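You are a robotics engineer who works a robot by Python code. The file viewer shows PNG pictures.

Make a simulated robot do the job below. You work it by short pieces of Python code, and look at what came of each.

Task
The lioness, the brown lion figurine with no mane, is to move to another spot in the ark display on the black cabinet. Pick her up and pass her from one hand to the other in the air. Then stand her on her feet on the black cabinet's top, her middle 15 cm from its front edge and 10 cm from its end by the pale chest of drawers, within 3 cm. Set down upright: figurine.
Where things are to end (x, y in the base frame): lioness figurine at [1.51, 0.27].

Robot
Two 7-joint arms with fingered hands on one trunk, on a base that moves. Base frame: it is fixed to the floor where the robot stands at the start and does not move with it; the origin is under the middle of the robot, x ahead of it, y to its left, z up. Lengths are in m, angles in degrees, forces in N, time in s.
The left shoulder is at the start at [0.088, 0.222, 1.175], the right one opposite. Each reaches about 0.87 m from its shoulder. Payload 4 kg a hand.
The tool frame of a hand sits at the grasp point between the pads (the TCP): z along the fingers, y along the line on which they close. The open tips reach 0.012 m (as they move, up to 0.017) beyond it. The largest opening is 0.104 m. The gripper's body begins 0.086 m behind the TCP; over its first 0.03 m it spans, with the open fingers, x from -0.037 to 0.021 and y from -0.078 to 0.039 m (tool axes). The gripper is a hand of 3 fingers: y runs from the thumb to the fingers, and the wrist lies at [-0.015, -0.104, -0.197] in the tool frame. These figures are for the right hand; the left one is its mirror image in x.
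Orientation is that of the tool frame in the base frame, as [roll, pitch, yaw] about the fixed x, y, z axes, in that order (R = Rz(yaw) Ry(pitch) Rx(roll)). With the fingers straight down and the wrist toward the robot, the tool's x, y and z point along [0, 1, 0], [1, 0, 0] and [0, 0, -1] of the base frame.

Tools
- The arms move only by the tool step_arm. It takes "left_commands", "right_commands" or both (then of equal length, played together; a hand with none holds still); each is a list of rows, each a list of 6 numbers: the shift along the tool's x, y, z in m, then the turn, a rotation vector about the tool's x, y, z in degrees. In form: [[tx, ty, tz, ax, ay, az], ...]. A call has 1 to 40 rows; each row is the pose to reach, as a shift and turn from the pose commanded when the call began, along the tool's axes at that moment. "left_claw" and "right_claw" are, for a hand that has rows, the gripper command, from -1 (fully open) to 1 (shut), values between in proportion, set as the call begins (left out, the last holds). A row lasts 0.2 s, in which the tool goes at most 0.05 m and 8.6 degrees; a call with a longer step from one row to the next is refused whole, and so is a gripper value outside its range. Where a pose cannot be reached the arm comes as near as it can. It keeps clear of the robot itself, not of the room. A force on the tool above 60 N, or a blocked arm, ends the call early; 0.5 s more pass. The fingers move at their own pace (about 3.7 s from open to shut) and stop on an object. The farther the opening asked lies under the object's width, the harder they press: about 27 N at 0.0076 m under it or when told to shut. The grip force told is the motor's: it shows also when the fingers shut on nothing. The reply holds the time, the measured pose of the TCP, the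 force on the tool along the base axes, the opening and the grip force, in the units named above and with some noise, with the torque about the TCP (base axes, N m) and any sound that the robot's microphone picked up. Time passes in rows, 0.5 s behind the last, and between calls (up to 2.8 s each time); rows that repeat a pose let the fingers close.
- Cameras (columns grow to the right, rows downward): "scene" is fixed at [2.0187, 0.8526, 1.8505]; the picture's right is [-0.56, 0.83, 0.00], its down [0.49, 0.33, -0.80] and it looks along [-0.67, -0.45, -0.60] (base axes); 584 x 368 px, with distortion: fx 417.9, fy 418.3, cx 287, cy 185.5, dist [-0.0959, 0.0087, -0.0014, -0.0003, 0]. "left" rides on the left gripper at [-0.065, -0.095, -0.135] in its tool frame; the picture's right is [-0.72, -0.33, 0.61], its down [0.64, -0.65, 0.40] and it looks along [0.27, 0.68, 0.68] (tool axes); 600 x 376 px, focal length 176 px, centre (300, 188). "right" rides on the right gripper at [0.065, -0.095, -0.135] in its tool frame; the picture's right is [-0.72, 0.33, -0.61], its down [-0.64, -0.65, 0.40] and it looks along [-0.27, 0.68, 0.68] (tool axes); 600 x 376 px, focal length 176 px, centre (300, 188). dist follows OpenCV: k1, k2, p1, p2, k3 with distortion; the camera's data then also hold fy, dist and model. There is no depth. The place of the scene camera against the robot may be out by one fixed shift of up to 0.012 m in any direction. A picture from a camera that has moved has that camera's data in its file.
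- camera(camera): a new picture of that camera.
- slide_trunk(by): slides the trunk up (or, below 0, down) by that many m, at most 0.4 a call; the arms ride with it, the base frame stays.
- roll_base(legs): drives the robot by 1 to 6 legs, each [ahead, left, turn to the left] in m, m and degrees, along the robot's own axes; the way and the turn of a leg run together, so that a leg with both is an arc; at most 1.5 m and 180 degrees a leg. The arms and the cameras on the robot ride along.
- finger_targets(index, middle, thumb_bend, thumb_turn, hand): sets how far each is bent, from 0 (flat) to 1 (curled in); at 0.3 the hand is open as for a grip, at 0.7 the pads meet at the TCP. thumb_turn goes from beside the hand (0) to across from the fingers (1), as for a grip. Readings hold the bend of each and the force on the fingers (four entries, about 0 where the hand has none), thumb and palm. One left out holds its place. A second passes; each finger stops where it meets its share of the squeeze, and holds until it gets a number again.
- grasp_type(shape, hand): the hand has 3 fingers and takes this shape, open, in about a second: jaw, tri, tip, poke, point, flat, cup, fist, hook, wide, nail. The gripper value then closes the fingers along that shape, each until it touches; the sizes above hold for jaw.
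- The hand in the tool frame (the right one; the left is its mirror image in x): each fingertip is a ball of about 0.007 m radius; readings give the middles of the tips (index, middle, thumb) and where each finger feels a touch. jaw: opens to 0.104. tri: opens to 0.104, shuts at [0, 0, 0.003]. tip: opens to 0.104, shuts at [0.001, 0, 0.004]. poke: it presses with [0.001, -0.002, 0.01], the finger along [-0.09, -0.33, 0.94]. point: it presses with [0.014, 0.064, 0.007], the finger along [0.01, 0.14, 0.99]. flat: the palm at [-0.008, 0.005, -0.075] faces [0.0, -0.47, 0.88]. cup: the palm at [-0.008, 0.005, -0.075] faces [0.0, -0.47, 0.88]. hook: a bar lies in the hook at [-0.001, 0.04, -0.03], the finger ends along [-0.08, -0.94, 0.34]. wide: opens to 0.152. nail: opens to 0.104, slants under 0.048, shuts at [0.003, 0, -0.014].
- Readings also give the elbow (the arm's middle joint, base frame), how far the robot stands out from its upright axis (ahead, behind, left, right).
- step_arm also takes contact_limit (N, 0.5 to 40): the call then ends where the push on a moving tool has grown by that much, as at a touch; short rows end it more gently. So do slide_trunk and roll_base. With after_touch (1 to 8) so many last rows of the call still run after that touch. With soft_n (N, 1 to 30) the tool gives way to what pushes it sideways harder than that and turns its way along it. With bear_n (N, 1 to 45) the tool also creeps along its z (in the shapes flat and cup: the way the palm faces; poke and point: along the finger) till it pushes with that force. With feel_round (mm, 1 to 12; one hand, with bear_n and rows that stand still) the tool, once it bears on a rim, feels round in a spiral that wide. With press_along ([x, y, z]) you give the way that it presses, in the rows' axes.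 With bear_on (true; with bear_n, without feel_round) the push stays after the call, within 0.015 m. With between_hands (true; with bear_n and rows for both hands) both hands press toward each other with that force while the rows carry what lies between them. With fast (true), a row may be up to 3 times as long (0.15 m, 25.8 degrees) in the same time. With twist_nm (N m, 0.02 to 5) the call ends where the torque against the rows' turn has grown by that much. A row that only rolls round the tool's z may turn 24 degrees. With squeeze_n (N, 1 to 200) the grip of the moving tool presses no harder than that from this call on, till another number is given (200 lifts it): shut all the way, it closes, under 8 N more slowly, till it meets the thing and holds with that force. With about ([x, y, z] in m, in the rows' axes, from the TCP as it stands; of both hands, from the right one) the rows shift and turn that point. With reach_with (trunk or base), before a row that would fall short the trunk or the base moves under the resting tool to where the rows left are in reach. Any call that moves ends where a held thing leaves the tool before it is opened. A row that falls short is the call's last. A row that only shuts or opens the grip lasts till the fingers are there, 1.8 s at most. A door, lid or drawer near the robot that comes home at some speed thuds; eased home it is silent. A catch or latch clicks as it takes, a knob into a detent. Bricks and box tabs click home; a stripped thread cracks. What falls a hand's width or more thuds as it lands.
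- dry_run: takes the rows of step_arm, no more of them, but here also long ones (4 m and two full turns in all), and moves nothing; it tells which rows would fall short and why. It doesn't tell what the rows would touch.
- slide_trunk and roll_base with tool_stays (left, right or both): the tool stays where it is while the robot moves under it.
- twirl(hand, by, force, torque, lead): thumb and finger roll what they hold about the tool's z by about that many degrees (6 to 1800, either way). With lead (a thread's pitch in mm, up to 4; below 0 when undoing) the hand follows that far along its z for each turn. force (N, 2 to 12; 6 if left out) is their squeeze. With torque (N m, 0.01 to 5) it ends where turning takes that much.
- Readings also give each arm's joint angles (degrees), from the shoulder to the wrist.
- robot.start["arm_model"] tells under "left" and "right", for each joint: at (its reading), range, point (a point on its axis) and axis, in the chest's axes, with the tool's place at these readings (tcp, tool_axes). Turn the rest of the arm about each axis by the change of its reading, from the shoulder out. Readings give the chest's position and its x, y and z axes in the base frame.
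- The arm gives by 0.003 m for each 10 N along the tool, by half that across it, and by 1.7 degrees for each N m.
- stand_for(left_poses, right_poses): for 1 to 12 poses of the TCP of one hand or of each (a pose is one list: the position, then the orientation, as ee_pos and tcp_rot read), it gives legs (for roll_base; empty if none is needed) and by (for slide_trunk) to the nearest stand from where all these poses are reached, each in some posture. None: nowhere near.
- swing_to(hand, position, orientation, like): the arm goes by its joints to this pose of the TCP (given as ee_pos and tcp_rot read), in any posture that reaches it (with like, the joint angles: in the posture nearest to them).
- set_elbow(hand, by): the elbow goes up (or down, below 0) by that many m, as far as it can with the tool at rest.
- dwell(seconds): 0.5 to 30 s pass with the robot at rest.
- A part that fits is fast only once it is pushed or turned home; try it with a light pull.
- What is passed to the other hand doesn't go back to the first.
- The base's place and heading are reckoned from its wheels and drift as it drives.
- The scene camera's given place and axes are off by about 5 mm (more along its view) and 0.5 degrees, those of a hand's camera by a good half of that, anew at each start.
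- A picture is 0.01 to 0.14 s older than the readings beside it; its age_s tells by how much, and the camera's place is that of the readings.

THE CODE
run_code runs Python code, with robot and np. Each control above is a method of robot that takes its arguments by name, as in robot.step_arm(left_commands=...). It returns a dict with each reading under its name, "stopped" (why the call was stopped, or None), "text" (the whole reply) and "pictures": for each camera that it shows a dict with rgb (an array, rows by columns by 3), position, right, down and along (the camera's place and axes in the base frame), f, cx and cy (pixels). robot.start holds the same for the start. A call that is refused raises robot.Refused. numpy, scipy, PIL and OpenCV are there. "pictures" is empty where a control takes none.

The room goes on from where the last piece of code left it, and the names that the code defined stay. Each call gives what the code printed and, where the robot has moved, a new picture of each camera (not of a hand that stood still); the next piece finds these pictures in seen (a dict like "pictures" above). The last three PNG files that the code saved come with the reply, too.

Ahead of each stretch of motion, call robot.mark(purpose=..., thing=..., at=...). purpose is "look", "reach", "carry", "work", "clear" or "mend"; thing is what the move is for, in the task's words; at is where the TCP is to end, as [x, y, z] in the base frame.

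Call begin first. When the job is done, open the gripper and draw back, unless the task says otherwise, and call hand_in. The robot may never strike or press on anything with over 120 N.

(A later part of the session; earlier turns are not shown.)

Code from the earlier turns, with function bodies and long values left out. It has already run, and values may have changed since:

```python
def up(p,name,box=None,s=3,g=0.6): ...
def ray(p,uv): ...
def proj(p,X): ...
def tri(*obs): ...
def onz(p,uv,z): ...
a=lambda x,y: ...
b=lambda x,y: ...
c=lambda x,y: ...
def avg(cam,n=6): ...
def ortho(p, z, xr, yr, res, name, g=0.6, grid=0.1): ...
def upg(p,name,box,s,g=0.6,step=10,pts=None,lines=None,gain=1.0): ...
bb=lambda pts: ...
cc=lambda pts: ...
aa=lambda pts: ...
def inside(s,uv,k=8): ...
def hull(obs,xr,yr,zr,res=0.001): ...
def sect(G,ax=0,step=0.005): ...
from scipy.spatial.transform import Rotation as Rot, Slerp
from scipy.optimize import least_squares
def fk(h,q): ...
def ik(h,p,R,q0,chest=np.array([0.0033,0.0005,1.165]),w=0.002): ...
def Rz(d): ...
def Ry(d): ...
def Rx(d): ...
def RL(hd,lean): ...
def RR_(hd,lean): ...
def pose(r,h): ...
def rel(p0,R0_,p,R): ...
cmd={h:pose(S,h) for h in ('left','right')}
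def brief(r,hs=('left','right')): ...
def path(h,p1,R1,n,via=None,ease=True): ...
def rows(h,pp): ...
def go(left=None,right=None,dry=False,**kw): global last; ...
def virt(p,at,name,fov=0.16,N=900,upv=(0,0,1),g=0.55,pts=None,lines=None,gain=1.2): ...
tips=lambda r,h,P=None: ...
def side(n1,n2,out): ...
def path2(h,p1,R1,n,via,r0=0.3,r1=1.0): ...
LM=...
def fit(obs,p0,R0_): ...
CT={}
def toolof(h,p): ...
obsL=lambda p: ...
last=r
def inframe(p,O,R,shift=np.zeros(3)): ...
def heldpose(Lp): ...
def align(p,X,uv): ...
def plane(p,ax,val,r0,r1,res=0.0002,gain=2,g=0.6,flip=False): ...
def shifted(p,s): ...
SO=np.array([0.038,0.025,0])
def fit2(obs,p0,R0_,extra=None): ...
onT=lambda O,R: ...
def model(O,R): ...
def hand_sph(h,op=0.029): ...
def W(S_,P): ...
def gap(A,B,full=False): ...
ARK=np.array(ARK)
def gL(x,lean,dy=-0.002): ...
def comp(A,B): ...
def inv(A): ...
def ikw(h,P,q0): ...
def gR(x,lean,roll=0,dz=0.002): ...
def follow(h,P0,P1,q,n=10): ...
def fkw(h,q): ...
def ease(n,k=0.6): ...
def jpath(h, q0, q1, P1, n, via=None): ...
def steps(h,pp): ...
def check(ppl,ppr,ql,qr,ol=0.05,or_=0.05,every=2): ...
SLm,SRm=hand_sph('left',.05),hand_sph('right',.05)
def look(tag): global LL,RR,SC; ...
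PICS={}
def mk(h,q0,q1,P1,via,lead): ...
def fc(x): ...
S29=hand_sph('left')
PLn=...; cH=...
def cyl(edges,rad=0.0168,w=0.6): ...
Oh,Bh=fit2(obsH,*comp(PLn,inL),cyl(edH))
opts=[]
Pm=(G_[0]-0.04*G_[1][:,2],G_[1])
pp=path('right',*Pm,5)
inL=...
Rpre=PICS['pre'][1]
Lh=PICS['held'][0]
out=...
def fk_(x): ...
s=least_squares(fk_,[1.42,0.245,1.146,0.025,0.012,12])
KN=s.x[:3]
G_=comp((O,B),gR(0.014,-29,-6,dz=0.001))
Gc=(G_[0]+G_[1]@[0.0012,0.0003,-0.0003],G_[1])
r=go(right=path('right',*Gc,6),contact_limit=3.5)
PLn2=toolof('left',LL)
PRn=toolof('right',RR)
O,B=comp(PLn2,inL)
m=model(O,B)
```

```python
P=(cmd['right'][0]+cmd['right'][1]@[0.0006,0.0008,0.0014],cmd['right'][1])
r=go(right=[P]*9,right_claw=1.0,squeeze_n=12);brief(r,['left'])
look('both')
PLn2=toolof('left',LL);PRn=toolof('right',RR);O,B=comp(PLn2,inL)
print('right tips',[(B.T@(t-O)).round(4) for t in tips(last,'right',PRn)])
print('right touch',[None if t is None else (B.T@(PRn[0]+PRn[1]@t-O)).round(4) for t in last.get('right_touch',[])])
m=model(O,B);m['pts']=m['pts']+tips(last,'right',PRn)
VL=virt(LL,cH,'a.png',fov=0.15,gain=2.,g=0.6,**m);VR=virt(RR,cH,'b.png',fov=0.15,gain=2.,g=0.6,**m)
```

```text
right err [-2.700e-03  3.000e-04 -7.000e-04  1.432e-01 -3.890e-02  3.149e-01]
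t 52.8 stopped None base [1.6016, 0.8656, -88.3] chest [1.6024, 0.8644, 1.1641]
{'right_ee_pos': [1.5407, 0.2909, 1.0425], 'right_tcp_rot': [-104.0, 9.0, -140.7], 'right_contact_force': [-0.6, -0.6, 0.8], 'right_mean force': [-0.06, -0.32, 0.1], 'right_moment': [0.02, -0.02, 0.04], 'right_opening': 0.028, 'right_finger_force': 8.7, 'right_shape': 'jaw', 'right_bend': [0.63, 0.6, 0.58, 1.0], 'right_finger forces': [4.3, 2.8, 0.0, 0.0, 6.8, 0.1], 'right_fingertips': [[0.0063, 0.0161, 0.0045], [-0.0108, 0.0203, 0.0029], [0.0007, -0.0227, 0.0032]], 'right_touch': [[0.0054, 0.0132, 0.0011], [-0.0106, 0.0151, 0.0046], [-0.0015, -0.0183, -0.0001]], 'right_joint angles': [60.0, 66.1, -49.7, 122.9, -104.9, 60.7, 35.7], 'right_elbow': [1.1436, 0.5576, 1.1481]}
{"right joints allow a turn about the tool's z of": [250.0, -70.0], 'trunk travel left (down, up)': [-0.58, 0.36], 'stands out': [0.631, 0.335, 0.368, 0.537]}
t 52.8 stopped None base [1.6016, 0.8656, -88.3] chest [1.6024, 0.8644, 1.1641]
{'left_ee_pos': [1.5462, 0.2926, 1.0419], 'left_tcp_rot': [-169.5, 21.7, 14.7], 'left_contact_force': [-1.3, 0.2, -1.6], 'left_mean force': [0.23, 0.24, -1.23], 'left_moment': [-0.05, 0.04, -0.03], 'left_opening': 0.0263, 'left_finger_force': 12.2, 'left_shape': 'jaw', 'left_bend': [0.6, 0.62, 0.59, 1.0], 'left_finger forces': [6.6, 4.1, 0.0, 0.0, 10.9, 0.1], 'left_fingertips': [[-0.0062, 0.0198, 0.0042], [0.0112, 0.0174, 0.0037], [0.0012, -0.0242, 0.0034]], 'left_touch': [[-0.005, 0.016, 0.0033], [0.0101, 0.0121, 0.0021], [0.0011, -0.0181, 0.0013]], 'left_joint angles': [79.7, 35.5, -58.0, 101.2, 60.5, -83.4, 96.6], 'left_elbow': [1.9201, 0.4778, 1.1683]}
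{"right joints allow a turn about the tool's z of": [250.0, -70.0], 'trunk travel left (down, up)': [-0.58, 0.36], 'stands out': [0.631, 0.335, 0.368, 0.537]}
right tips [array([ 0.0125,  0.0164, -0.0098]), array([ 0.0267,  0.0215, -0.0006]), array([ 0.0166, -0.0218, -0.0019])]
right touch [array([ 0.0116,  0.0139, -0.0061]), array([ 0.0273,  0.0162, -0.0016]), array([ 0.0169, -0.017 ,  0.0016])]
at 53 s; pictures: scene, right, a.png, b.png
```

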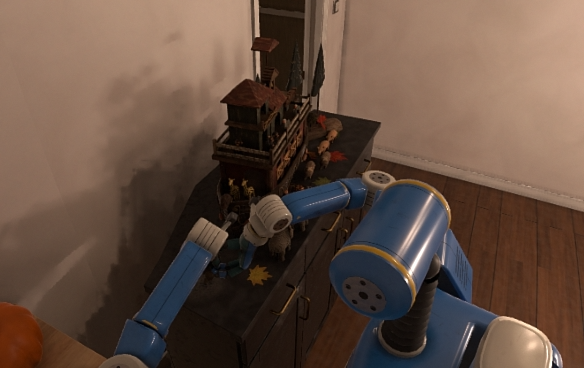

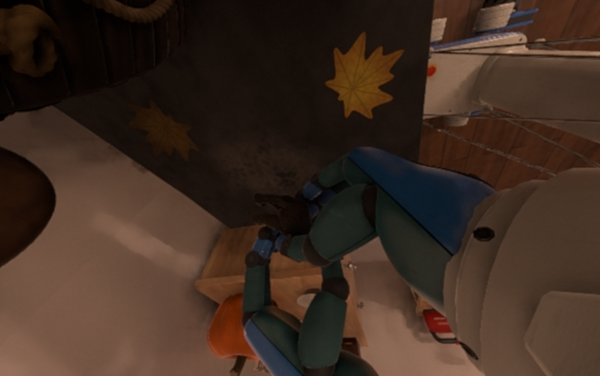

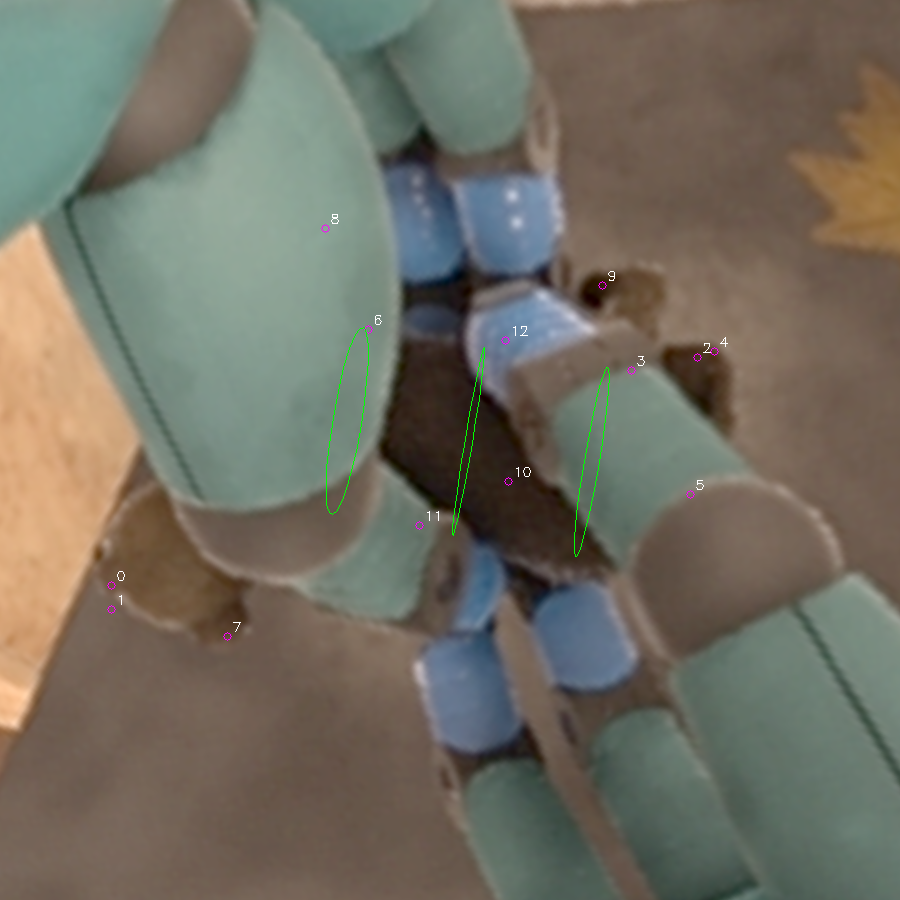

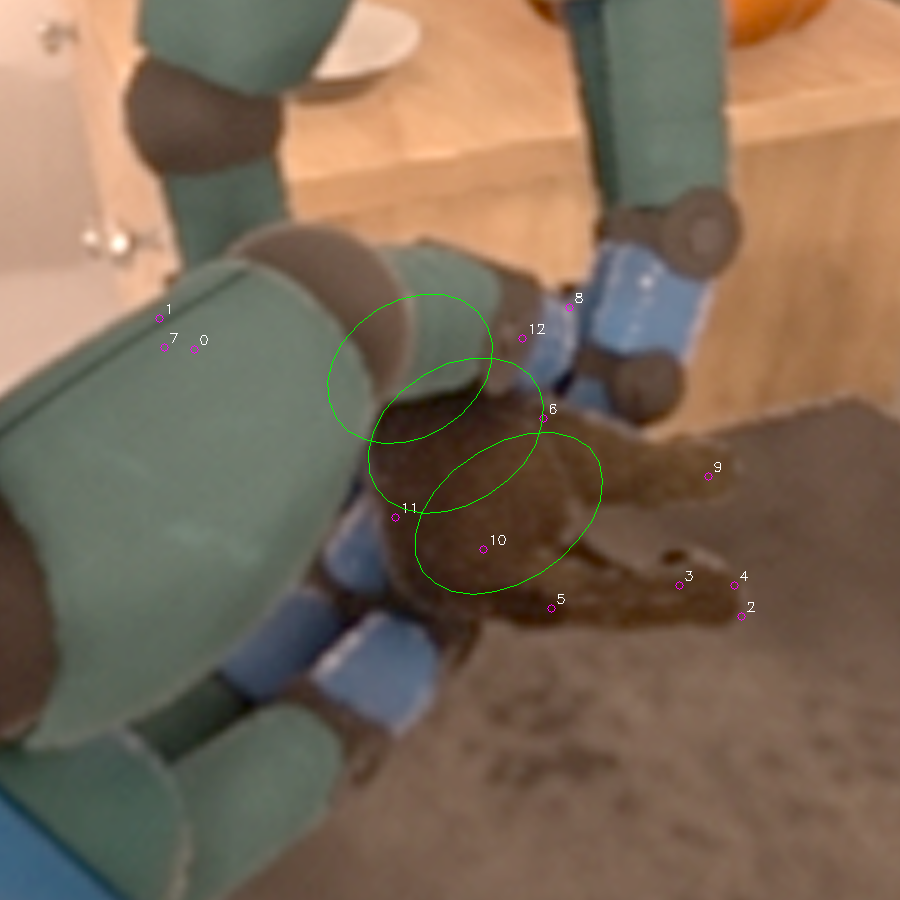

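```python
SRc=W(hand_sph('right'),PRn)
for k in (0,0.06,0.12):
    print(k,[gap(W(SLm,(PLn2[0]+PLn2[1]@[-k*d,0,-d],PLn2[1])),SRc) for d in np.arange(0,0.071,0.01)])
print('opening',[gap(W(hand_sph('left',o),PLn2),SRc) for o in (0.03,0.04,0.05)])
inR0=comp(inv(PRn),(O,B))
p0,R0c=cmd['left'];pe=p0+R0c@[0.006,0.004,-0.065]
pp=[cmd['left']]*5+path('left',pe,R0c,6,via=p0+R0c@[-0.003,0,-0.04])
g=[gap(W(SLm,(P[0]+PLn2[0]-p0,P[1])),SRc) for P in pp];print(g)
if min(g)>0.003 and 'every row is in reach' in go(left=pp,dry=True):
    robot.mark(purpose='clear',thing='lioness figurine',at=pe.tolist())
    r=go(left=pp,left_claw=0.0);brief(r,['right'])
    look('passed')
    PLn=toolof('left',LL);PRn=toolof('right',RR);O,B=comp(PRn,inR0)
    m=model(O,B)
    VL=virt(LL,cH,'a.png',fov=0.15,gain=2.,g=0.6,**m);VR=virt(RR,cH,'b.png',fov=0.15,gain=2.,g=0.6,**m)
    VS=virt(shifted(SC,SO),cH,'c.png',fov=0.25,gain=2.5,g=0.6,**m)
```

```text
0 [0.0131, 0.0133, 0.0113, 0.0118, 0.0147, 0.0194, 0.0259, 0.0335]
0.06 [0.0131, 0.0129, 0.0111, 0.0112, 0.013, 0.0175, 0.0239, 0.0314]
0.12 [0.0131, 0.0124, 0.011, 0.0098, 0.0112, 0.0156, 0.0218, 0.0293]
opening [0.009, 0.0113, 0.0131]
[0.0129, 0.0129, 0.0129, 0.0129, 0.0129, 0.0128, 0.0115, 0.0128, 0.0193, 0.0267, 0.0314]
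every row is in reach
left fingertips at the last pose, as now bent (base frame): [[1.574, 0.263, 1.093], [1.589, 0.269, 1.087], [1.573, 0.306, 1.099]]
left err [ 0.0017 -0.001  -0.0003 -0.2927  0.0614  0.2083]
t 56.8 stopped None base [1.6016, 0.8656, -88.3] chest [1.6026, 0.8645, 1.1641]
{'left_ee_pos': [1.5776, 0.2835, 1.0987], 'left_tcp_rot': [-169.6, 21.8, 14.8], 'left_contact_force': [0.6, -0.4, 0.2], 'left_moment': [-0.01, 0.02, 0.02], 'left_opening': 0.0519, 'left_finger_force': 0.0, 'left_shape': 'jaw', 'left_bend': [0.5, 0.5, 0.5, 1.0], 'left_finger forces': [0.0, 0.1, 0.0, 0.0, 0.0, 0.0], 'left_fingertips': [[-0.006, 0.0328, 0.0043], [0.0109, 0.0332, 0.0047], [-0.0002, -0.0341, 0.0034]], 'left_joint angles': [82.6, 39.8, -52.8, 100.2, 66.6, -86.8, 91.6], 'left_elbow': [1.9392, 0.4818, 1.1908]}
{"left joints allow a turn about the tool's z of": [170.0, -110.0], 'trunk travel left (down, up)': [-0.58, 0.36], 'stands out': [0.65, 0.335, 0.39, 0.537]}
t 56.8 stopped None base [1.6016, 0.8656, -88.3] chest [1.6026, 0.8645, 1.1641]
{'right_ee_pos': [1.5408, 0.2912, 1.0423], 'right_tcp_rot': [-104.1, 9.0, -140.7], 'right_contact_force': [0.3, 0.6, 0.3], 'right_moment': [-0.04, 0.01, -0.01], 'right_opening': 0.0241, 'right_finger_force': 12.4, 'right_shape': 'jaw', 'right_bend': [0.66, 0.61, 0.6, 1.0], 'right_finger forces': [4.8, 4.9, 0.0, 0.0, 8.5, 0.1], 'right_fingertips': [[0.0059, 0.0128, 0.0033], [-0.0114, 0.0188, 0.0029], [0.0, -0.02, 0.0017]], 'right_touch': [[0.0053, 0.0121, -0.0018], [-0.0112, 0.0156, 0.0034], [-0.0006, -0.0149, -0.0013]], 'right_joint angles': [59.9, 66.1, -49.8, 123.0, -105.0, 60.7, 35.8], 'right_elbow': [1.1436, 0.5576, 1.1481]}
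{"left joints allow a turn about the tool's z of": [170.0, -110.0], 'trunk travel left (down, up)': [-0.58, 0.36], 'stands out': [0.65, 0.335, 0.39, 0.537]}
at 57 s; pictures: scene, right, left, a.png, b.png, c.png
```

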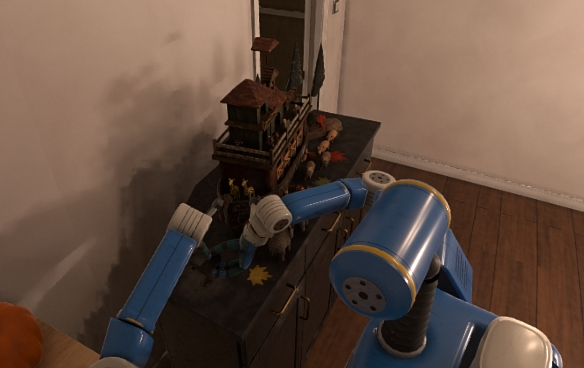

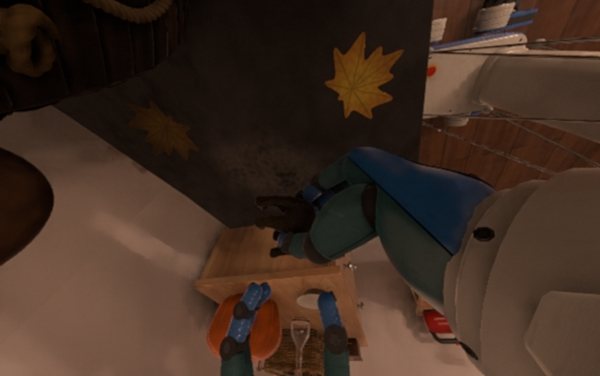

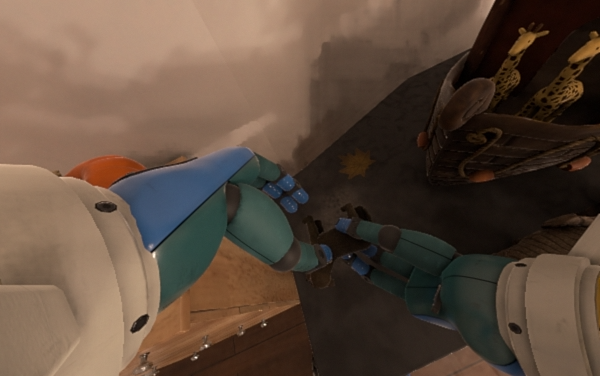

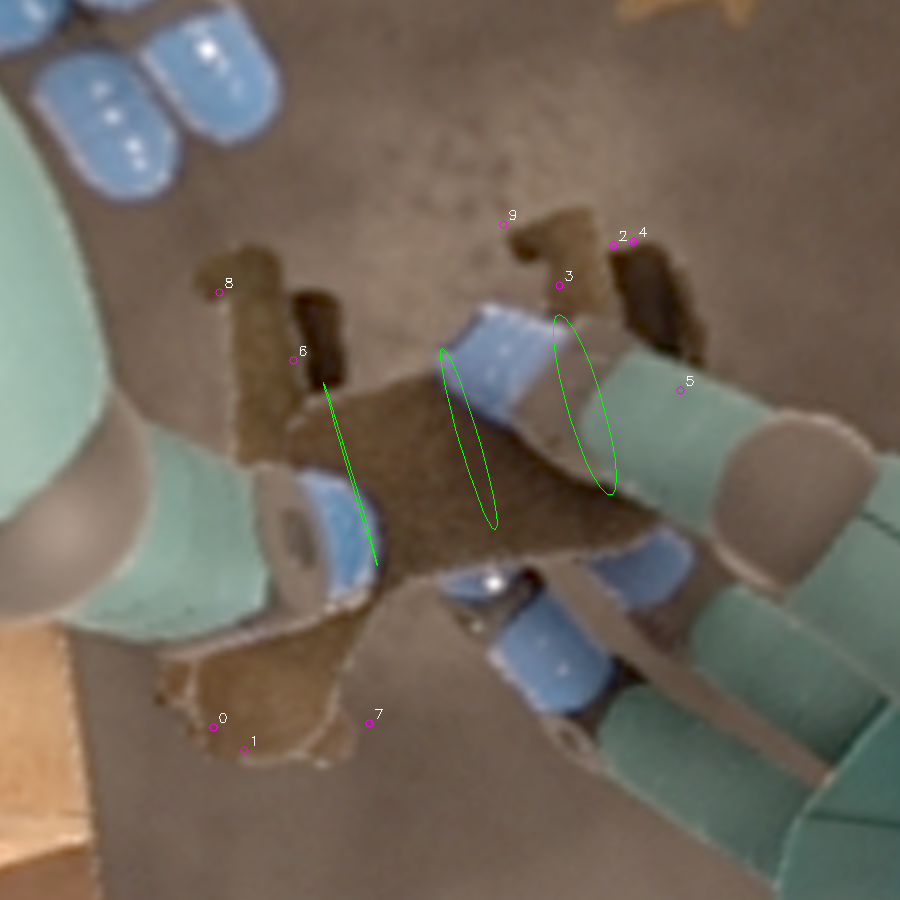

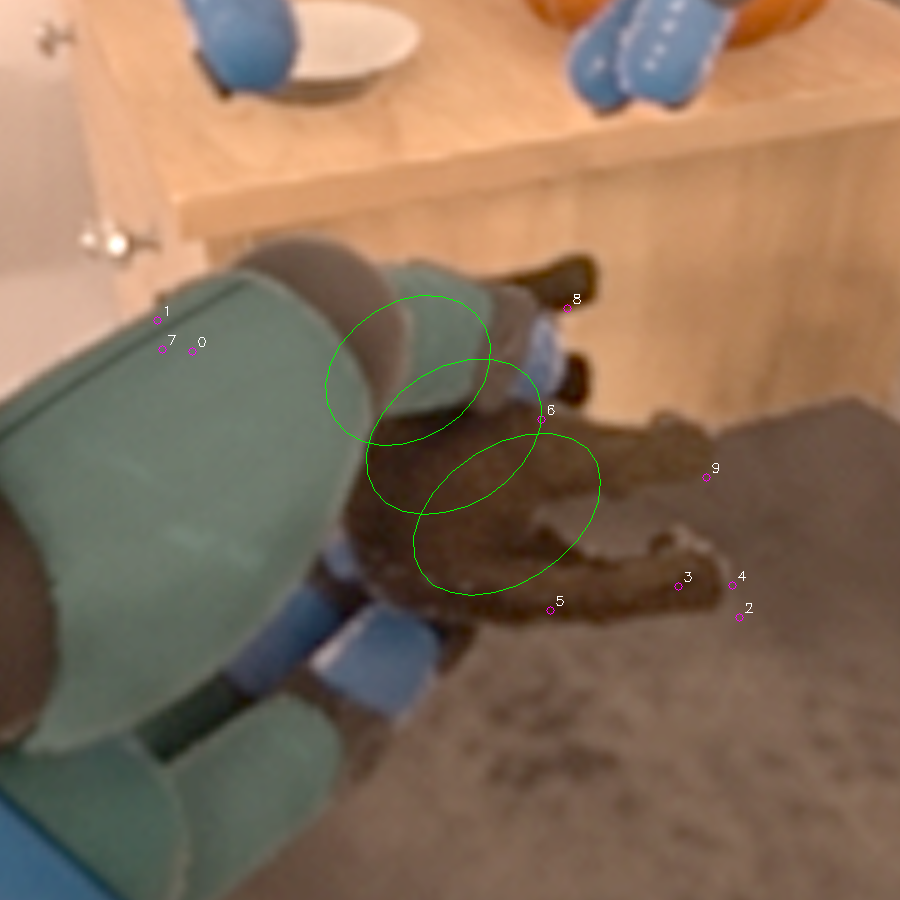

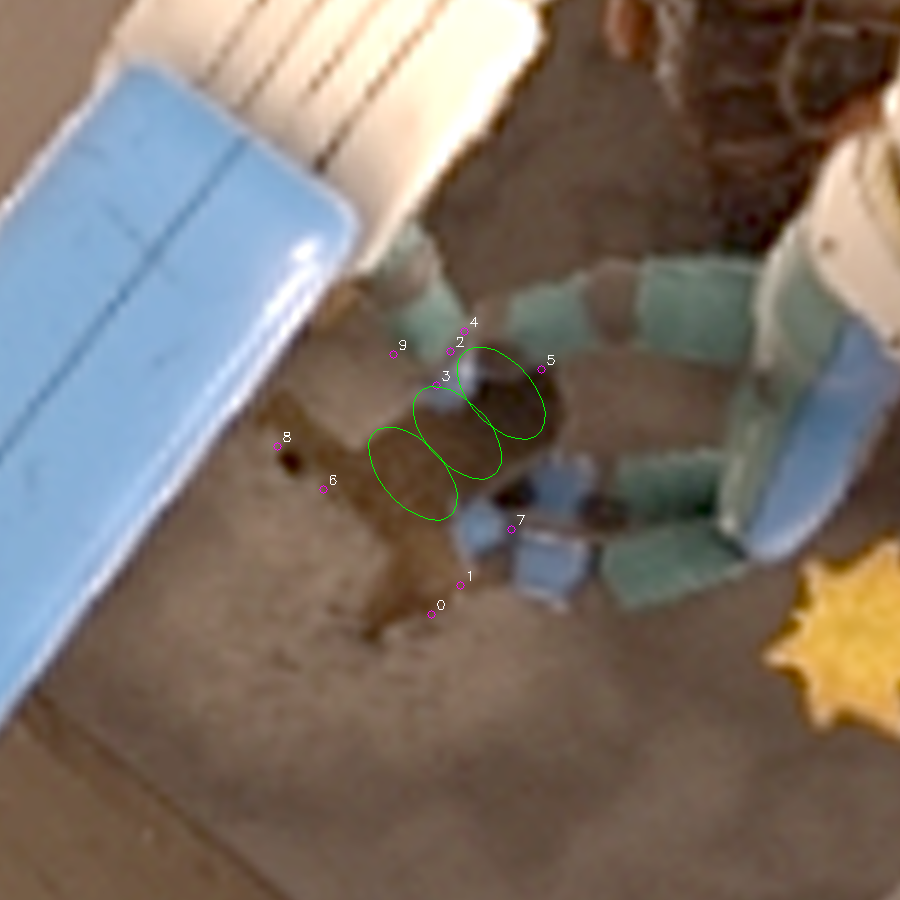

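```python
VLq,VRq=VL,VR
obsP=[(VL,'hr',(528,238),1),(VL,'fr',(245,262),1),(VL,'ff',(315,305),1),(VL,'ear',(335,735),1),(VL,'nose',(165,690),.7),(VL,'hock',(638,258),.6),(VR,'hock',(708,590),.8),(VR,'fr',(578,280),1),(VR,'ff',(573,378),1),(VR,'toe',(670,545),.6)]
edP=[(VL,(360,390)),(VL,(420,373)),(VL,(420,578)),(VL,(560,556))]
Oq,Bq=fit2(obsP,O,B,cyl(edP))
F={'fr':tri((VL,(255,245)),(VR,(597,280))),'ff':tri((VL,(318,290)),(VR,(590,378))),'hr':tri((VL,(580,208)),(VR,(714,452))),'hl':tri((VL,(632,245)),(VR,(724,588)))}
for k,v in F.items():print(k,v,(Bq.T@(v[0]-Oq)).round(4))
Fp=np.array([v[0] for v in F.values()]);nrm=np.linalg.svd(Fp-Fp.mean(0))[2][2];nrm*=np.sign(nrm@Bq[:,2]);print('sole normal in her frame',(Bq.T@nrm).round(3))
inR=comp(inv(PRn),(Oq,Bq));print(inR[0].round(4),inR[1].round(3),sep='\n')
m=model(Oq,Bq)
virt(LL,cH,'a.png',fov=0.15,gain=2.,g=0.6,**m);virt(RR,cH,'b.png',fov=0.15,gain=2.,g=0.6,**m)
TG=np.array([1.542,0.292,0.947]);MID=np.array([0.026,0.001,-0.040])
for hp in (80,100,120,140):
    PP=comp((TG-Rz(hp)@MID,Rz(hp)),inv(inR));PA=(PP[0]+[0,0,0.025],PP[1])
    q3,e3,j=follow('right',cmd['right'],PA,last['right_joint angles']);print(hp,q3.round(),e3,j[[3,5]].round(2).tolist(),np.degrees(Rot.from_matrix(PP[1].T@cmd['right'][1]).magnitude()).round())
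```

```text
res mm [2.4 1.7 2.6 2.9 1.5 1.6 2.  2.  1.9 1.8] [-0.9  0.  -0.3 -0.7] rot [-20.2   9.6  -1.2]
fr (array([1.5774, 0.2573, 1.0511]), [array([0. , 2.6]), array([ 2.1, -0.9])]) [ 0.0491 -0.0116 -0.0399]
ff (array([1.5687, 0.2601, 1.0355]), [array([0.1, 2.8]), array([ 2.5, -1. ])]) [ 0.0405  0.0041 -0.0375]
hr (array([1.5238, 0.2569, 1.0526]), [array([-0.1,  2.2]), array([ 2.3, -0.9])]) [-0.0045 -0.013  -0.0387]
hl (array([1.513 , 0.257 , 1.0351]), [array([-0.1,  2. ]), array([ 2.2, -0.8])]) [-0.0153  0.0045 -0.039 ]
sole normal in her frame [-0.002 -0.061  0.998]
[ 0.0077  0.0026 -0.013 ]
[[-0.782  0.131 -0.61 ]
 [-0.028  0.969  0.244]
 [ 0.623  0.207 -0.754]]
80 [ 113.    5. -147.   40.  -33.  115.  -65.] 5.09 [[1.5, 0.48, 1.26], [1.65, 0.21, 1.17]] 112.0
100 [ 112.   -1. -147.   36.  -46.  115.  -81.] 2.38 [[1.53, 0.49, 1.24], [1.7, 0.23, 1.15]] 124.0
120 [ 111.    2. -127.   44.  -73.  115.  -86.] 0.0 [[1.52, 0.49, 1.24], [1.73, 0.26, 1.14]] 136.0
140 [ 107.   14. -107.   69.  -99.  115.  -84.] 0.0 [[1.47, 0.47, 1.26], [1.73, 0.33, 1.14]] 150.0
at 57 s; pictures: a.png, b.png
```

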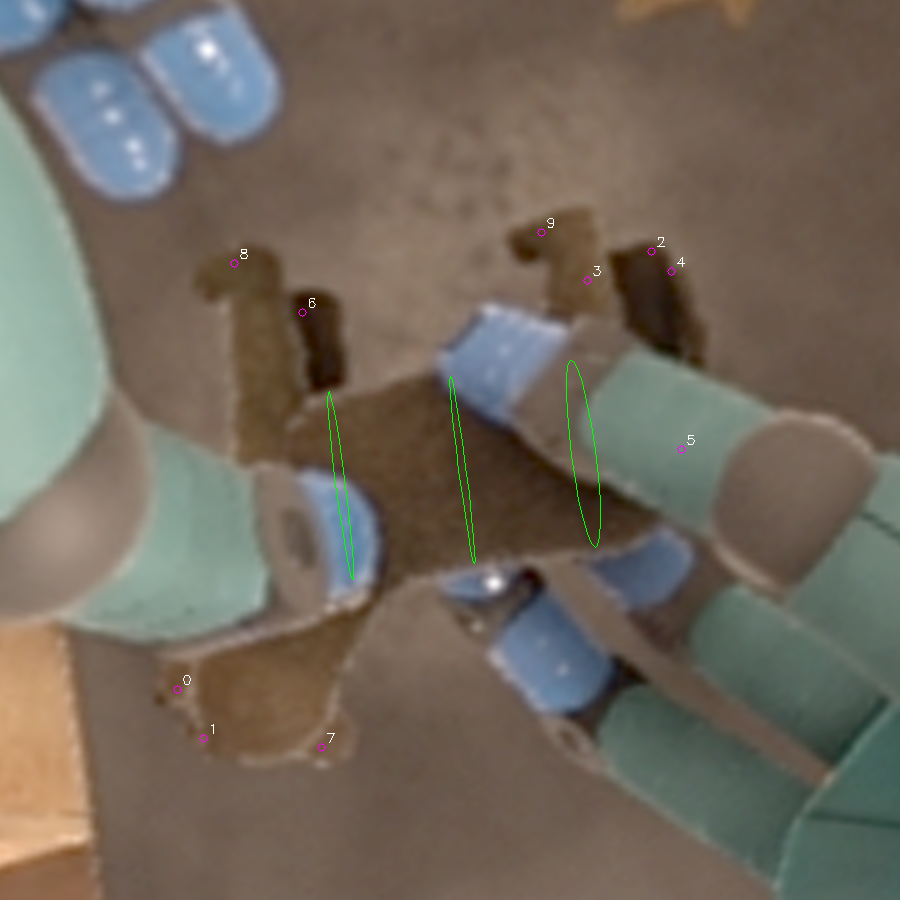

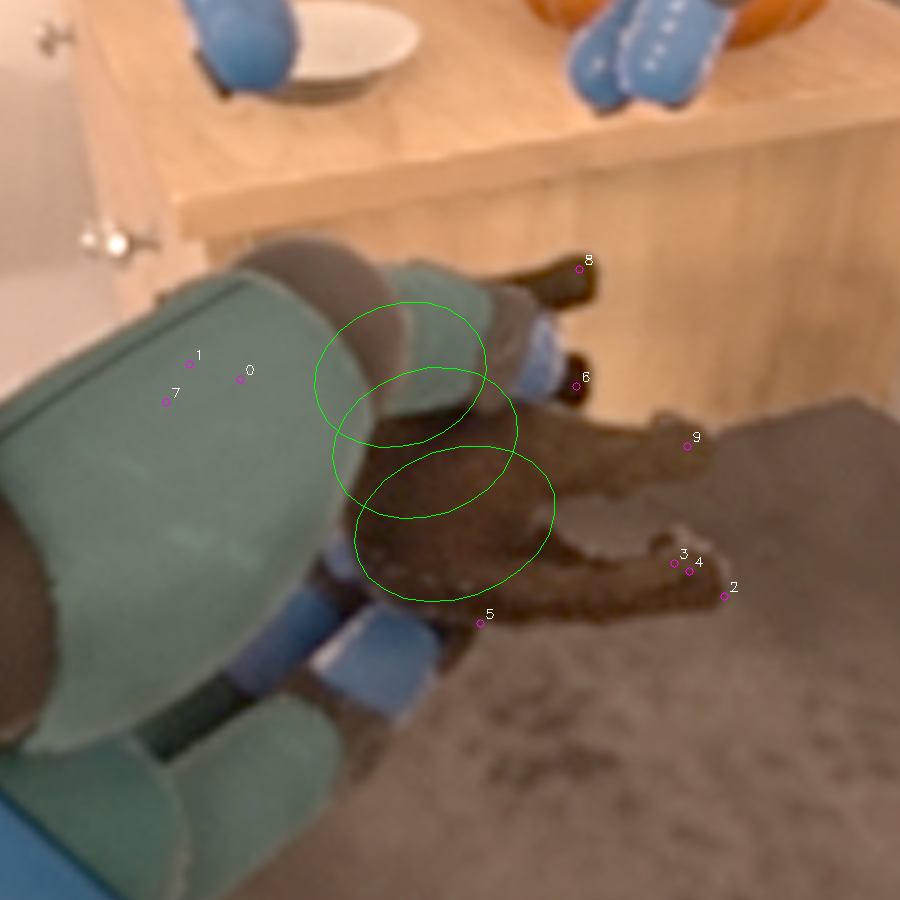

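```python
qr0=np.array(last['right_joint angles']);ql0=np.array(last['left_joint angles'])
Prest=(np.array([1.86,0.30,1.22]),RL(-10,5))
qlr,e,j=ikw('left',Prest,[70,55,-20,100,75,-105,40]);print(qlr.round(),e,j[[3,5]].round(2))
cand={}
SR29=hand_sph('right')
for hp in (150,165,180,195):
    PP=comp((TG-Rz(hp)@MID,Rz(hp)),inv(inR));PA=(PP[0]+[0,0,0.02],PP[1])
    q3,e3,j=ikw('right',PA,[95,30,-90,90,-115,105,-85]);print(hp,q3.round(),round(e3,2),j[[3,5]].round(2).tolist())
    n=32
    ppr=jpath('right',qr0,q3,PA,n,via=[1.55,0.305,1.05])
    ppl=path('left',*Prest,16,via=np.array([1.70,0.26,1.2]));ppl=ppl+[ppl[-1]]*(n-16)
    cand[hp]=(ppl,ppr,PP,PA);print(steps('right',ppr),steps('left',ppl))
    check(ppl,ppr,ql0,qr0,or_=0.029,every=4)
    t=go(left=ppl+[ppl[-1]],right=ppr+[PP],dry=True)
```

```text
[  68.   61.  -16.   99.   75. -103.   31.] 0.00016719880940312462 [[2.06 0.56 1.18]
 [1.91 0.4  1.42]]
150 [ 104.   19. -101.   79. -110.  115.  -85.] 0.0 [[1.44, 0.46, 1.25], [1.72, 0.36, 1.13]]
(np.float64(0.003), np.float64(6.9)) (np.float64(0.026), np.float64(2.5))
0 LR 0.04 Lark 0.1345 Rark 0.0238 arm 0.089 low 1.084 0.995 [ 83.  40. -52.  99.  67. -87.  89.] 0.0 [  61.   66.  -50.  122. -104.   62.   33.] 0.0
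4 LR 0.1046 Lark 0.1849 Rark 0.02 arm 0.0869 low 1.128 1.001 [ 84.  48. -49.  99.  73. -88.  77.] 0.0 [  65.   65.  -53.  120. -101.   67.   21.] 0.0
8 LR 0.1932 Lark 0.2734 Rark 0.0367 arm 0.0827 low 1.173 1.006 [ 83.  59. -44.  99.  79. -89.  58.] 0.0 [ 72.  62. -56. 116. -99.  76.   5.] 0.0
12 LR 0.2384 Lark 0.3609 Rark 0.0549 arm 0.0796 low 1.2 1.01 [ 80.  70. -38.  99.  85. -89.  41.] 0.0 [ 79.  57. -62. 110. -98.  87. -15.] 0.0
16 LR 0.2234 Lark 0.3992 Rark 0.056 arm 0.0804 low 1.208 1.013 [ 77.  75. -36.  99.  88. -88.  33.] 0.0 [  87.   50.  -69.  104. -100.   98.  -36.] 0.0
20 LR 0.1669 Lark 0.3992 Rark 0.0692 arm 0.0867 low 1.208 1.012 [ 77.  75. -36.  99.  88. -88.  33.] 0.0 [  94.   41.  -78.   97. -105.  106.  -55.] 0.0
24 LR 0.1446 Lark 0.3992 Rark 0.0943 arm 0.0989 low 1.208 1.002 [ 77.  75. -36.  99.  88. -88.  33.] 0.0 [  99.   32.  -87.   90. -109.  112.  -70.] 0.0
28 LR 0.1155 Lark 0.3992 Rark 0.1144 arm 0.1264 low 1.208 0.991 [ 77.  75. -36.  99.  88. -88.  33.] 0.0 [ 102.   23.  -95.   83. -111.  115.  -81.] 0.0
31 LR 0.1103 Lark 0.3992 Rark 0.122 arm 0.1389 low 1.208 0.985 [ 77.  75. -36.  99.  88. -88.  33.] 0.0 [ 104.   19. -101.   79. -110.  115.  -85.] 0.0
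every row is in reach
left fingertips at the last pose, as now bent (base frame): [[1.849, 0.27, 1.216], [1.866, 0.267, 1.215], [1.867, 0.334, 1.216]]
right fingertips at the last pose, as now bent (base frame): [[1.551, 0.276, 0.979], [1.538, 0.279, 0.991], [1.563, 0.307, 0.976]]
165 [ 102.   25.  -97.   93. -121.  112.  -90.] 0.0 [[1.4, 0.46, 1.25], [1.7, 0.4, 1.13]]
(np.float64(0.003), np.float64(7.2)) (np.float64(0.026), np.float64(2.5))
0 LR 0.0399 Lark 0.1345 Rark 0.024 arm 0.0893 low 1.084 0.995 [ 83.  40. -52.  99.  67. -87.  89.] 0.0 [  61.   66.  -50.  122. -104.   61.   33.] 0.0
4 LR 0.1045 Lark 0.1849 Rark 0.022 arm 0.0886 low 1.128 1.0 [ 84.  48. -49.  99.  73. -88.  77.] 0.0 [  65.   65.  -53.  120. -103.   66.   20.] 0.0
8 LR 0.1979 Lark 0.2734 Rark 0.0411 arm 0.0879 low 1.173 1.005 [ 83.  59. -44.  99.  79. -89.  58.] 0.0 [  71.   63.  -57.  118. -102.   74.    3.] 0.0
12 LR 0.2481 Lark 0.3609 Rark 0.0556 arm 0.086 low 1.2 1.01 [ 80.  70. -38.  99.  85. -89.  41.] 0.0 [  78.   60.  -62.  114. -102.   83.  -18.] 0.0
16 LR 0.2291 Lark 0.3992 Rark 0.0565 arm 0.0877 low 1.208 1.012 [ 77.  75. -36.  99.  88. -88.  33.] 0.0 [  86.   53.  -69.  110. -106.   92.  -39.] 0.0
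20 LR 0.1791 Lark 0.3992 Rark 0.0701 arm 0.089 low 1.208 1.012 [ 77.  75. -36.  99.  88. -88.  33.] 0.0 [  93.   46.  -78.  105. -111.  100.  -58.] 0.0
24 LR 0.1684 Lark 0.3992 Rark 0.0977 arm 0.0927 low 1.208 1.001 [ 77.  75. -36.  99.  88. -88.  33.] 0.0 [  99.   37.  -87.  101. -115.  106.  -74.] 0.0
28 LR 0.1465 Lark 0.3992 Rark 0.1228 arm 0.1093 low 1.208 0.99 [ 77.  75. -36.  99.  88. -88.  33.] 0.0 [ 102.   29.  -94.   96. -119.  110.  -84.] 0.0
31 LR 0.1411 Lark 0.3992 Rark 0.1292 arm 0.1228 low 1.208 0.985 [ 77.  75. -36.  99.  88. -88.  33.] 0.0 [ 103.   25.  -98.   93. -120.  111.  -89.] 0.0
every row is in reach
left fingertips at the last pose, as now bent (base frame): [[1.849, 0.27, 1.216], [1.866, 0.267, 1.215], [1.867, 0.334, 1.216]]
right fingertips at the last pose, as now bent (base frame): [[1.555, 0.278, 0.979], [1.542, 0.278, 0.991], [1.559, 0.311, 0.976]]
180 [ 103.   31.  -99.  105. -128.  105.  -93.] 0.0 [[1.37, 0.46, 1.27], [1.66, 0.44, 1.13]]
(np.float64(0.003), np.float64(7.6)) (np.float64(0.026), np.float64(2.5))
0 LR 0.0399 Lark 0.1345 Rark 0.024 arm 0.0894 low 1.084 0.995 [ 83.  40. -52.  99.  67. -87.  89.] 0.0 [  61.   66.  -50.  122. -105.   61.   33.] 0.0
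4 LR 0.1046 Lark 0.1849 Rark 0.0228 arm 0.0892 low 1.128 0.999 [ 84.  48. -49.  99.  73. -88.  77.] 0.0 [  64.   66.  -53.  121. -104.   65.   19.] 0.0
8 LR 0.1985 Lark 0.2734 Rark 0.0432 arm 0.0898 low 1.173 1.004 [ 83.  59. -44.  99.  79. -89.  58.] 0.0 [  70.   64.  -57.  119. -103.   71.   -0.] 0.0
12 LR 0.2609 Lark 0.3609 Rark 0.0548 arm 0.0891 low 1.2 1.009 [ 80.  70. -38.  99.  85. -89.  41.] 0.0 [  77.   62.  -62.  117. -106.   79.  -22.] 0.0
16 LR 0.2393 Lark 0.3992 Rark 0.0566 arm 0.0922 low 1.208 1.012 [ 77.  75. -36.  99.  88. -88.  33.] 0.0 [  84.   57.  -69.  114. -110.   86.  -44.] 0.0
20 LR 0.1999 Lark 0.3992 Rark 0.0703 arm 0.0958 low 1.208 1.012 [ 77.  75. -36.  99.  88. -88.  33.] 0.0 [  92.   50.  -77.  112. -117.   93.  -63.] 0.0
24 LR 0.1902 Lark 0.3992 Rark 0.1003 arm 0.093 low 1.208 1.0 [ 77.  75. -36.  99.  88. -88.  33.] 0.0 [  98.   42.  -87.  110. -123.   99.  -79.] 0.0
28 LR 0.1875 Lark 0.3992 Rark 0.1293 arm 0.0978 low 1.208 0.99 [ 77.  75. -36.  99.  88. -88.  33.] 0.0 [ 102.   35.  -95.  107. -127.  103.  -89.] 0.0
31 LR 0.1833 Lark 0.3992 Rark 0.1366 arm 0.1063 low 1.208 0.985 [ 77.  75. -36.  99.  88. -88.  33.] 0.0 [ 103.   31.  -99.  105. -129.  105.  -94.] 0.0
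every row is in reach
left fingertips at the last pose, as now bent (base frame): [[1.849, 0.27, 1.216], [1.866, 0.267, 1.215], [1.867, 0.334, 1.216]]
right fingertips at the last pose, as now bent (base frame): [[1.559, 0.282, 0.979], [1.546, 0.278, 0.991], [1.554, 0.315, 0.976]]
195 [ 104.   38. -101.  116. -137.   96.  -98.] 0.0 [[1.33, 0.47, 1.28], [1.62, 0.46, 1.13]]
(np.float64(0.003), np.float64(7.9)) (np.float64(0.026), np.float64(2.5))
0 LR 0.0398 Lark 0.1345 Rark 0.0242 arm 0.0896 low 1.084 0.995 [ 83.  40. -52.  99.  67. -87.  89.] 0.0 [  61.   66.  -50.  122. -105.   61.   32.] 0.0
4 LR 0.1047 Lark 0.1849 Rark 0.0242 arm 0.0905 low 1.128 0.998 [ 84.  48. -49.  99.  73. -88.  77.] 0.0 [  64.   66.  -53.  121. -105.   64.   18.] 0.0
8 LR 0.1991 Lark 0.2734 Rark 0.0459 arm 0.0923 low 1.173 1.003 [ 83.  59. -44.  99.  79. -89.  58.] 0.0 [  68.   66.  -57.  121. -106.   69.   -2.] 0.0
12 LR 0.2647 Lark 0.3609 Rark 0.0544 arm 0.0938 low 1.2 1.009 [ 80.  70. -38.  99.  85. -89.  41.] 0.0 [  75.   64.  -62.  119. -109.   74.  -26.] 0.0
16 LR 0.2527 Lark 0.3992 Rark 0.0567 arm 0.0984 low 1.208 1.013 [ 77.  75. -36.  99.  88. -88.  33.] 0.0 [  82.   60.  -69.  119. -115.   80.  -49.] 0.0
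20 LR 0.2215 Lark 0.3992 Rark 0.0704 arm 0.1017 low 1.208 1.013 [ 77.  75. -36.  99.  88. -88.  33.] 0.0 [  89.   55.  -77.  118. -123.   85.  -69.] 0.0
24 LR 0.2222 Lark 0.3992 Rark 0.102 arm 0.0997 low 1.208 0.999 [ 77.  75. -36.  99.  88. -88.  33.] 0.0 [  95.   49.  -86.  118. -130.   91.  -84.] 0.0
28 LR 0.2303 Lark 0.3992 Rark 0.1333 arm 0.0944 low 1.208 0.99 [ 77.  75. -36.  99.  88. -88.  33.] 0.0 [ 100.   42.  -94.  117. -136.   95.  -95.] 0.0
31 LR 0.2299 Lark 0.3992 Rark 0.1419 arm 0.0953 low 1.208 0.985 [ 77.  75. -36.  99.  88. -88.  33.] 0.0 [ 101.   38.  -98.  116. -139.   97. -100.] 0.0
right hand would fall short: row 29, 30, 31, 32, 33 (row 29: joint 5 at its end (1 is at the shoulder); short by 0.001 m and 109.0 degrees; another posture of the arm reaches the last pose; with reach_with the robot looks for a place from which the rows are in reach)
left fingertips at the last pose, as now bent (base frame): [[1.849, 0.27, 1.216], [1.866, 0.267, 1.215], [1.867, 0.334, 1.216]]
right fingertips at the last pose, as now bent (base frame): [[1.561, 0.286, 0.979], [1.55, 0.279, 0.991], [1.548, 0.317, 0.976]]
at 57 s; pictures: scene
```

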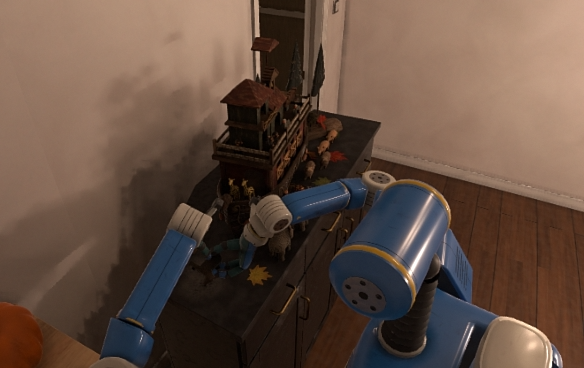

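```python
hp=176;n=32
PP=comp((TG-Rz(hp)@MID,Rz(hp)),inv(inR));PA=(PP[0]+[0,0,0.02],PP[1])
q3,e3,j=ikw('right',PA,[95,30,-90,90,-115,105,-85])
ppr=jpath('right',qr0,q3,PA,n,via=[1.575,0.33,1.045])
Prest=(np.array([1.84,0.25,1.21]),RL(-30,5))
ppl=path('left',*Prest,16,via=np.array([1.70,0.25,1.2]));ppl=ppl+[ppl[-1]]*(n-16)
g=np.array([(gap(W(SLm,A),W(SR29,B_)),gap(W(SR29,B_),ARK),min((comp(B_,inR)[0]+comp(B_,inR)[1]@v)[2] for v in LM.values())-0.947) for A,B_ in zip(ppl,ppr)]);print(g.min(0),steps('right',ppr))
t=go(left=ppl+[ppl[-1]],right=ppr+[PP],dry=True)
if g.min()>0.019 and 'every row is in reach' in t:
    robot.mark(purpose='carry',thing='lioness figurine',at=PP[0].tolist())
    r=go(left=ppl,right=ppr)
    look('upright')
    PRn=toolof('right',RR);O,B=comp(PRn,inR);cH=O+B@[0.025,0,-0.005];print(O,B.round(3))
    m=model(O,B)
    VL=virt(LL,cH,'a.png',fov=0.2,gain=2.,g=0.6,**m);VR=virt(RR,cH,'b.png',fov=0.15,gain=2.,g=0.6,**m)
    upg(PICS['passed'][1],'t1.jpg',(240,170,340,270),7,gain=2.5);upg(RR,'t2.jpg',(240,170,340,270),7,gain=2.);side('t1.jpg','t2.jpg','c.png')
```

```text
[0.0392     0.0238     0.02174599] (np.float64(0.003), np.float64(7.5))
every row is in reach
left fingertips at the last pose, as now bent (base frame): [[1.819, 0.226, 1.206], [1.834, 0.217, 1.205], [1.858, 0.281, 1.206]]
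right fingertips at the last pose, as now bent (base frame): [[1.558, 0.281, 0.979], [1.545, 0.278, 0.991], [1.555, 0.314, 0.976]]
left err [ 1.500e-03 -3.900e-03  1.900e-03 -1.087e-01  1.000e-04 -9.960e-02]
right err [ 0.0009 -0.0012 -0.002   0.1835 -0.2029  0.1778]
t 64.4 stopped None base [1.6016, 0.8656, -88.3] chest [1.6038, 0.8629, 1.1635]
{'left_ee_pos': [1.8431, 0.2527, 1.208], 'left_tcp_rot': [179.9, 5.0, -29.9], 'left_contact_force': [0.0, -0.4, -0.2], 'left_moment': [-0.02, 0.0, -0.01], 'left_opening': 0.0519, 'left_finger_force': 0.1, 'left_shape': 'jaw', 'left_bend': [0.5, 0.5, 0.5, 1.0], 'left_finger forces': [0.0, 0.0, 0.1, 0.1, 0.1, 0.1], 'left_fingertips': [[-0.006, 0.0328, 0.0043], [0.0109, 0.0332, 0.0047], [-0.0002, -0.0341, 0.0034]], 'left_joint angles': [78.5, 65.0, -36.4, 84.3, 92.5, -86.5, 8.1], 'left_elbow': [2.0577, 0.5608, 1.2257]}
{'right_ee_pos': [1.5559, 0.2943, 1.0019], 'right_tcp_rot': [162.1, 37.7, -13.8], 'right_contact_force': [-0.2, 0.0, -1.0], 'right_moment': [-0.03, -0.01, -0.01], 'right_opening': 0.025, 'right_finger_force': 11.9, 'right_shape': 'jaw', 'right_bend': [0.67, 0.61, 0.6, 1.0], 'right_finger forces': [3.0, 6.0, 0.0, 0.0, 9.5, 0.0], 'right_fingertips': [[0.0059, 0.0128, 0.0033], [-0.0114, 0.0188, 0.0029], [0.0012, -0.0188, 0.0022]], 'right_touch': [[0.0051, 0.0103, -0.0022], [-0.0105, 0.0149, 0.003], [-0.0014, -0.0149, -0.0004]], 'right_joint angles': [110.1, 28.1, -105.2, 103.3, -119.4, 101.6, -87.7], 'right_elbow': [1.3982, 0.4658, 1.3001]}
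{"left joints allow a turn about the tool's z of": [70.0, -140.0], "right joints allow a turn about the tool's z of": [70.0, -70.0], 'trunk travel left (down, up)': [-0.58, 0.36], 'stands out': [0.691, 0.334, 0.52, 0.315]}
[1.56925012 0.29129019 1.00800491] [[-0.997 -0.073  0.005]
 [ 0.073 -0.997 -0.001]
 [ 0.005 -0.001  1.   ]]
at 64 s; pictures: scene, right, left, a.png, b.png, c.png
```

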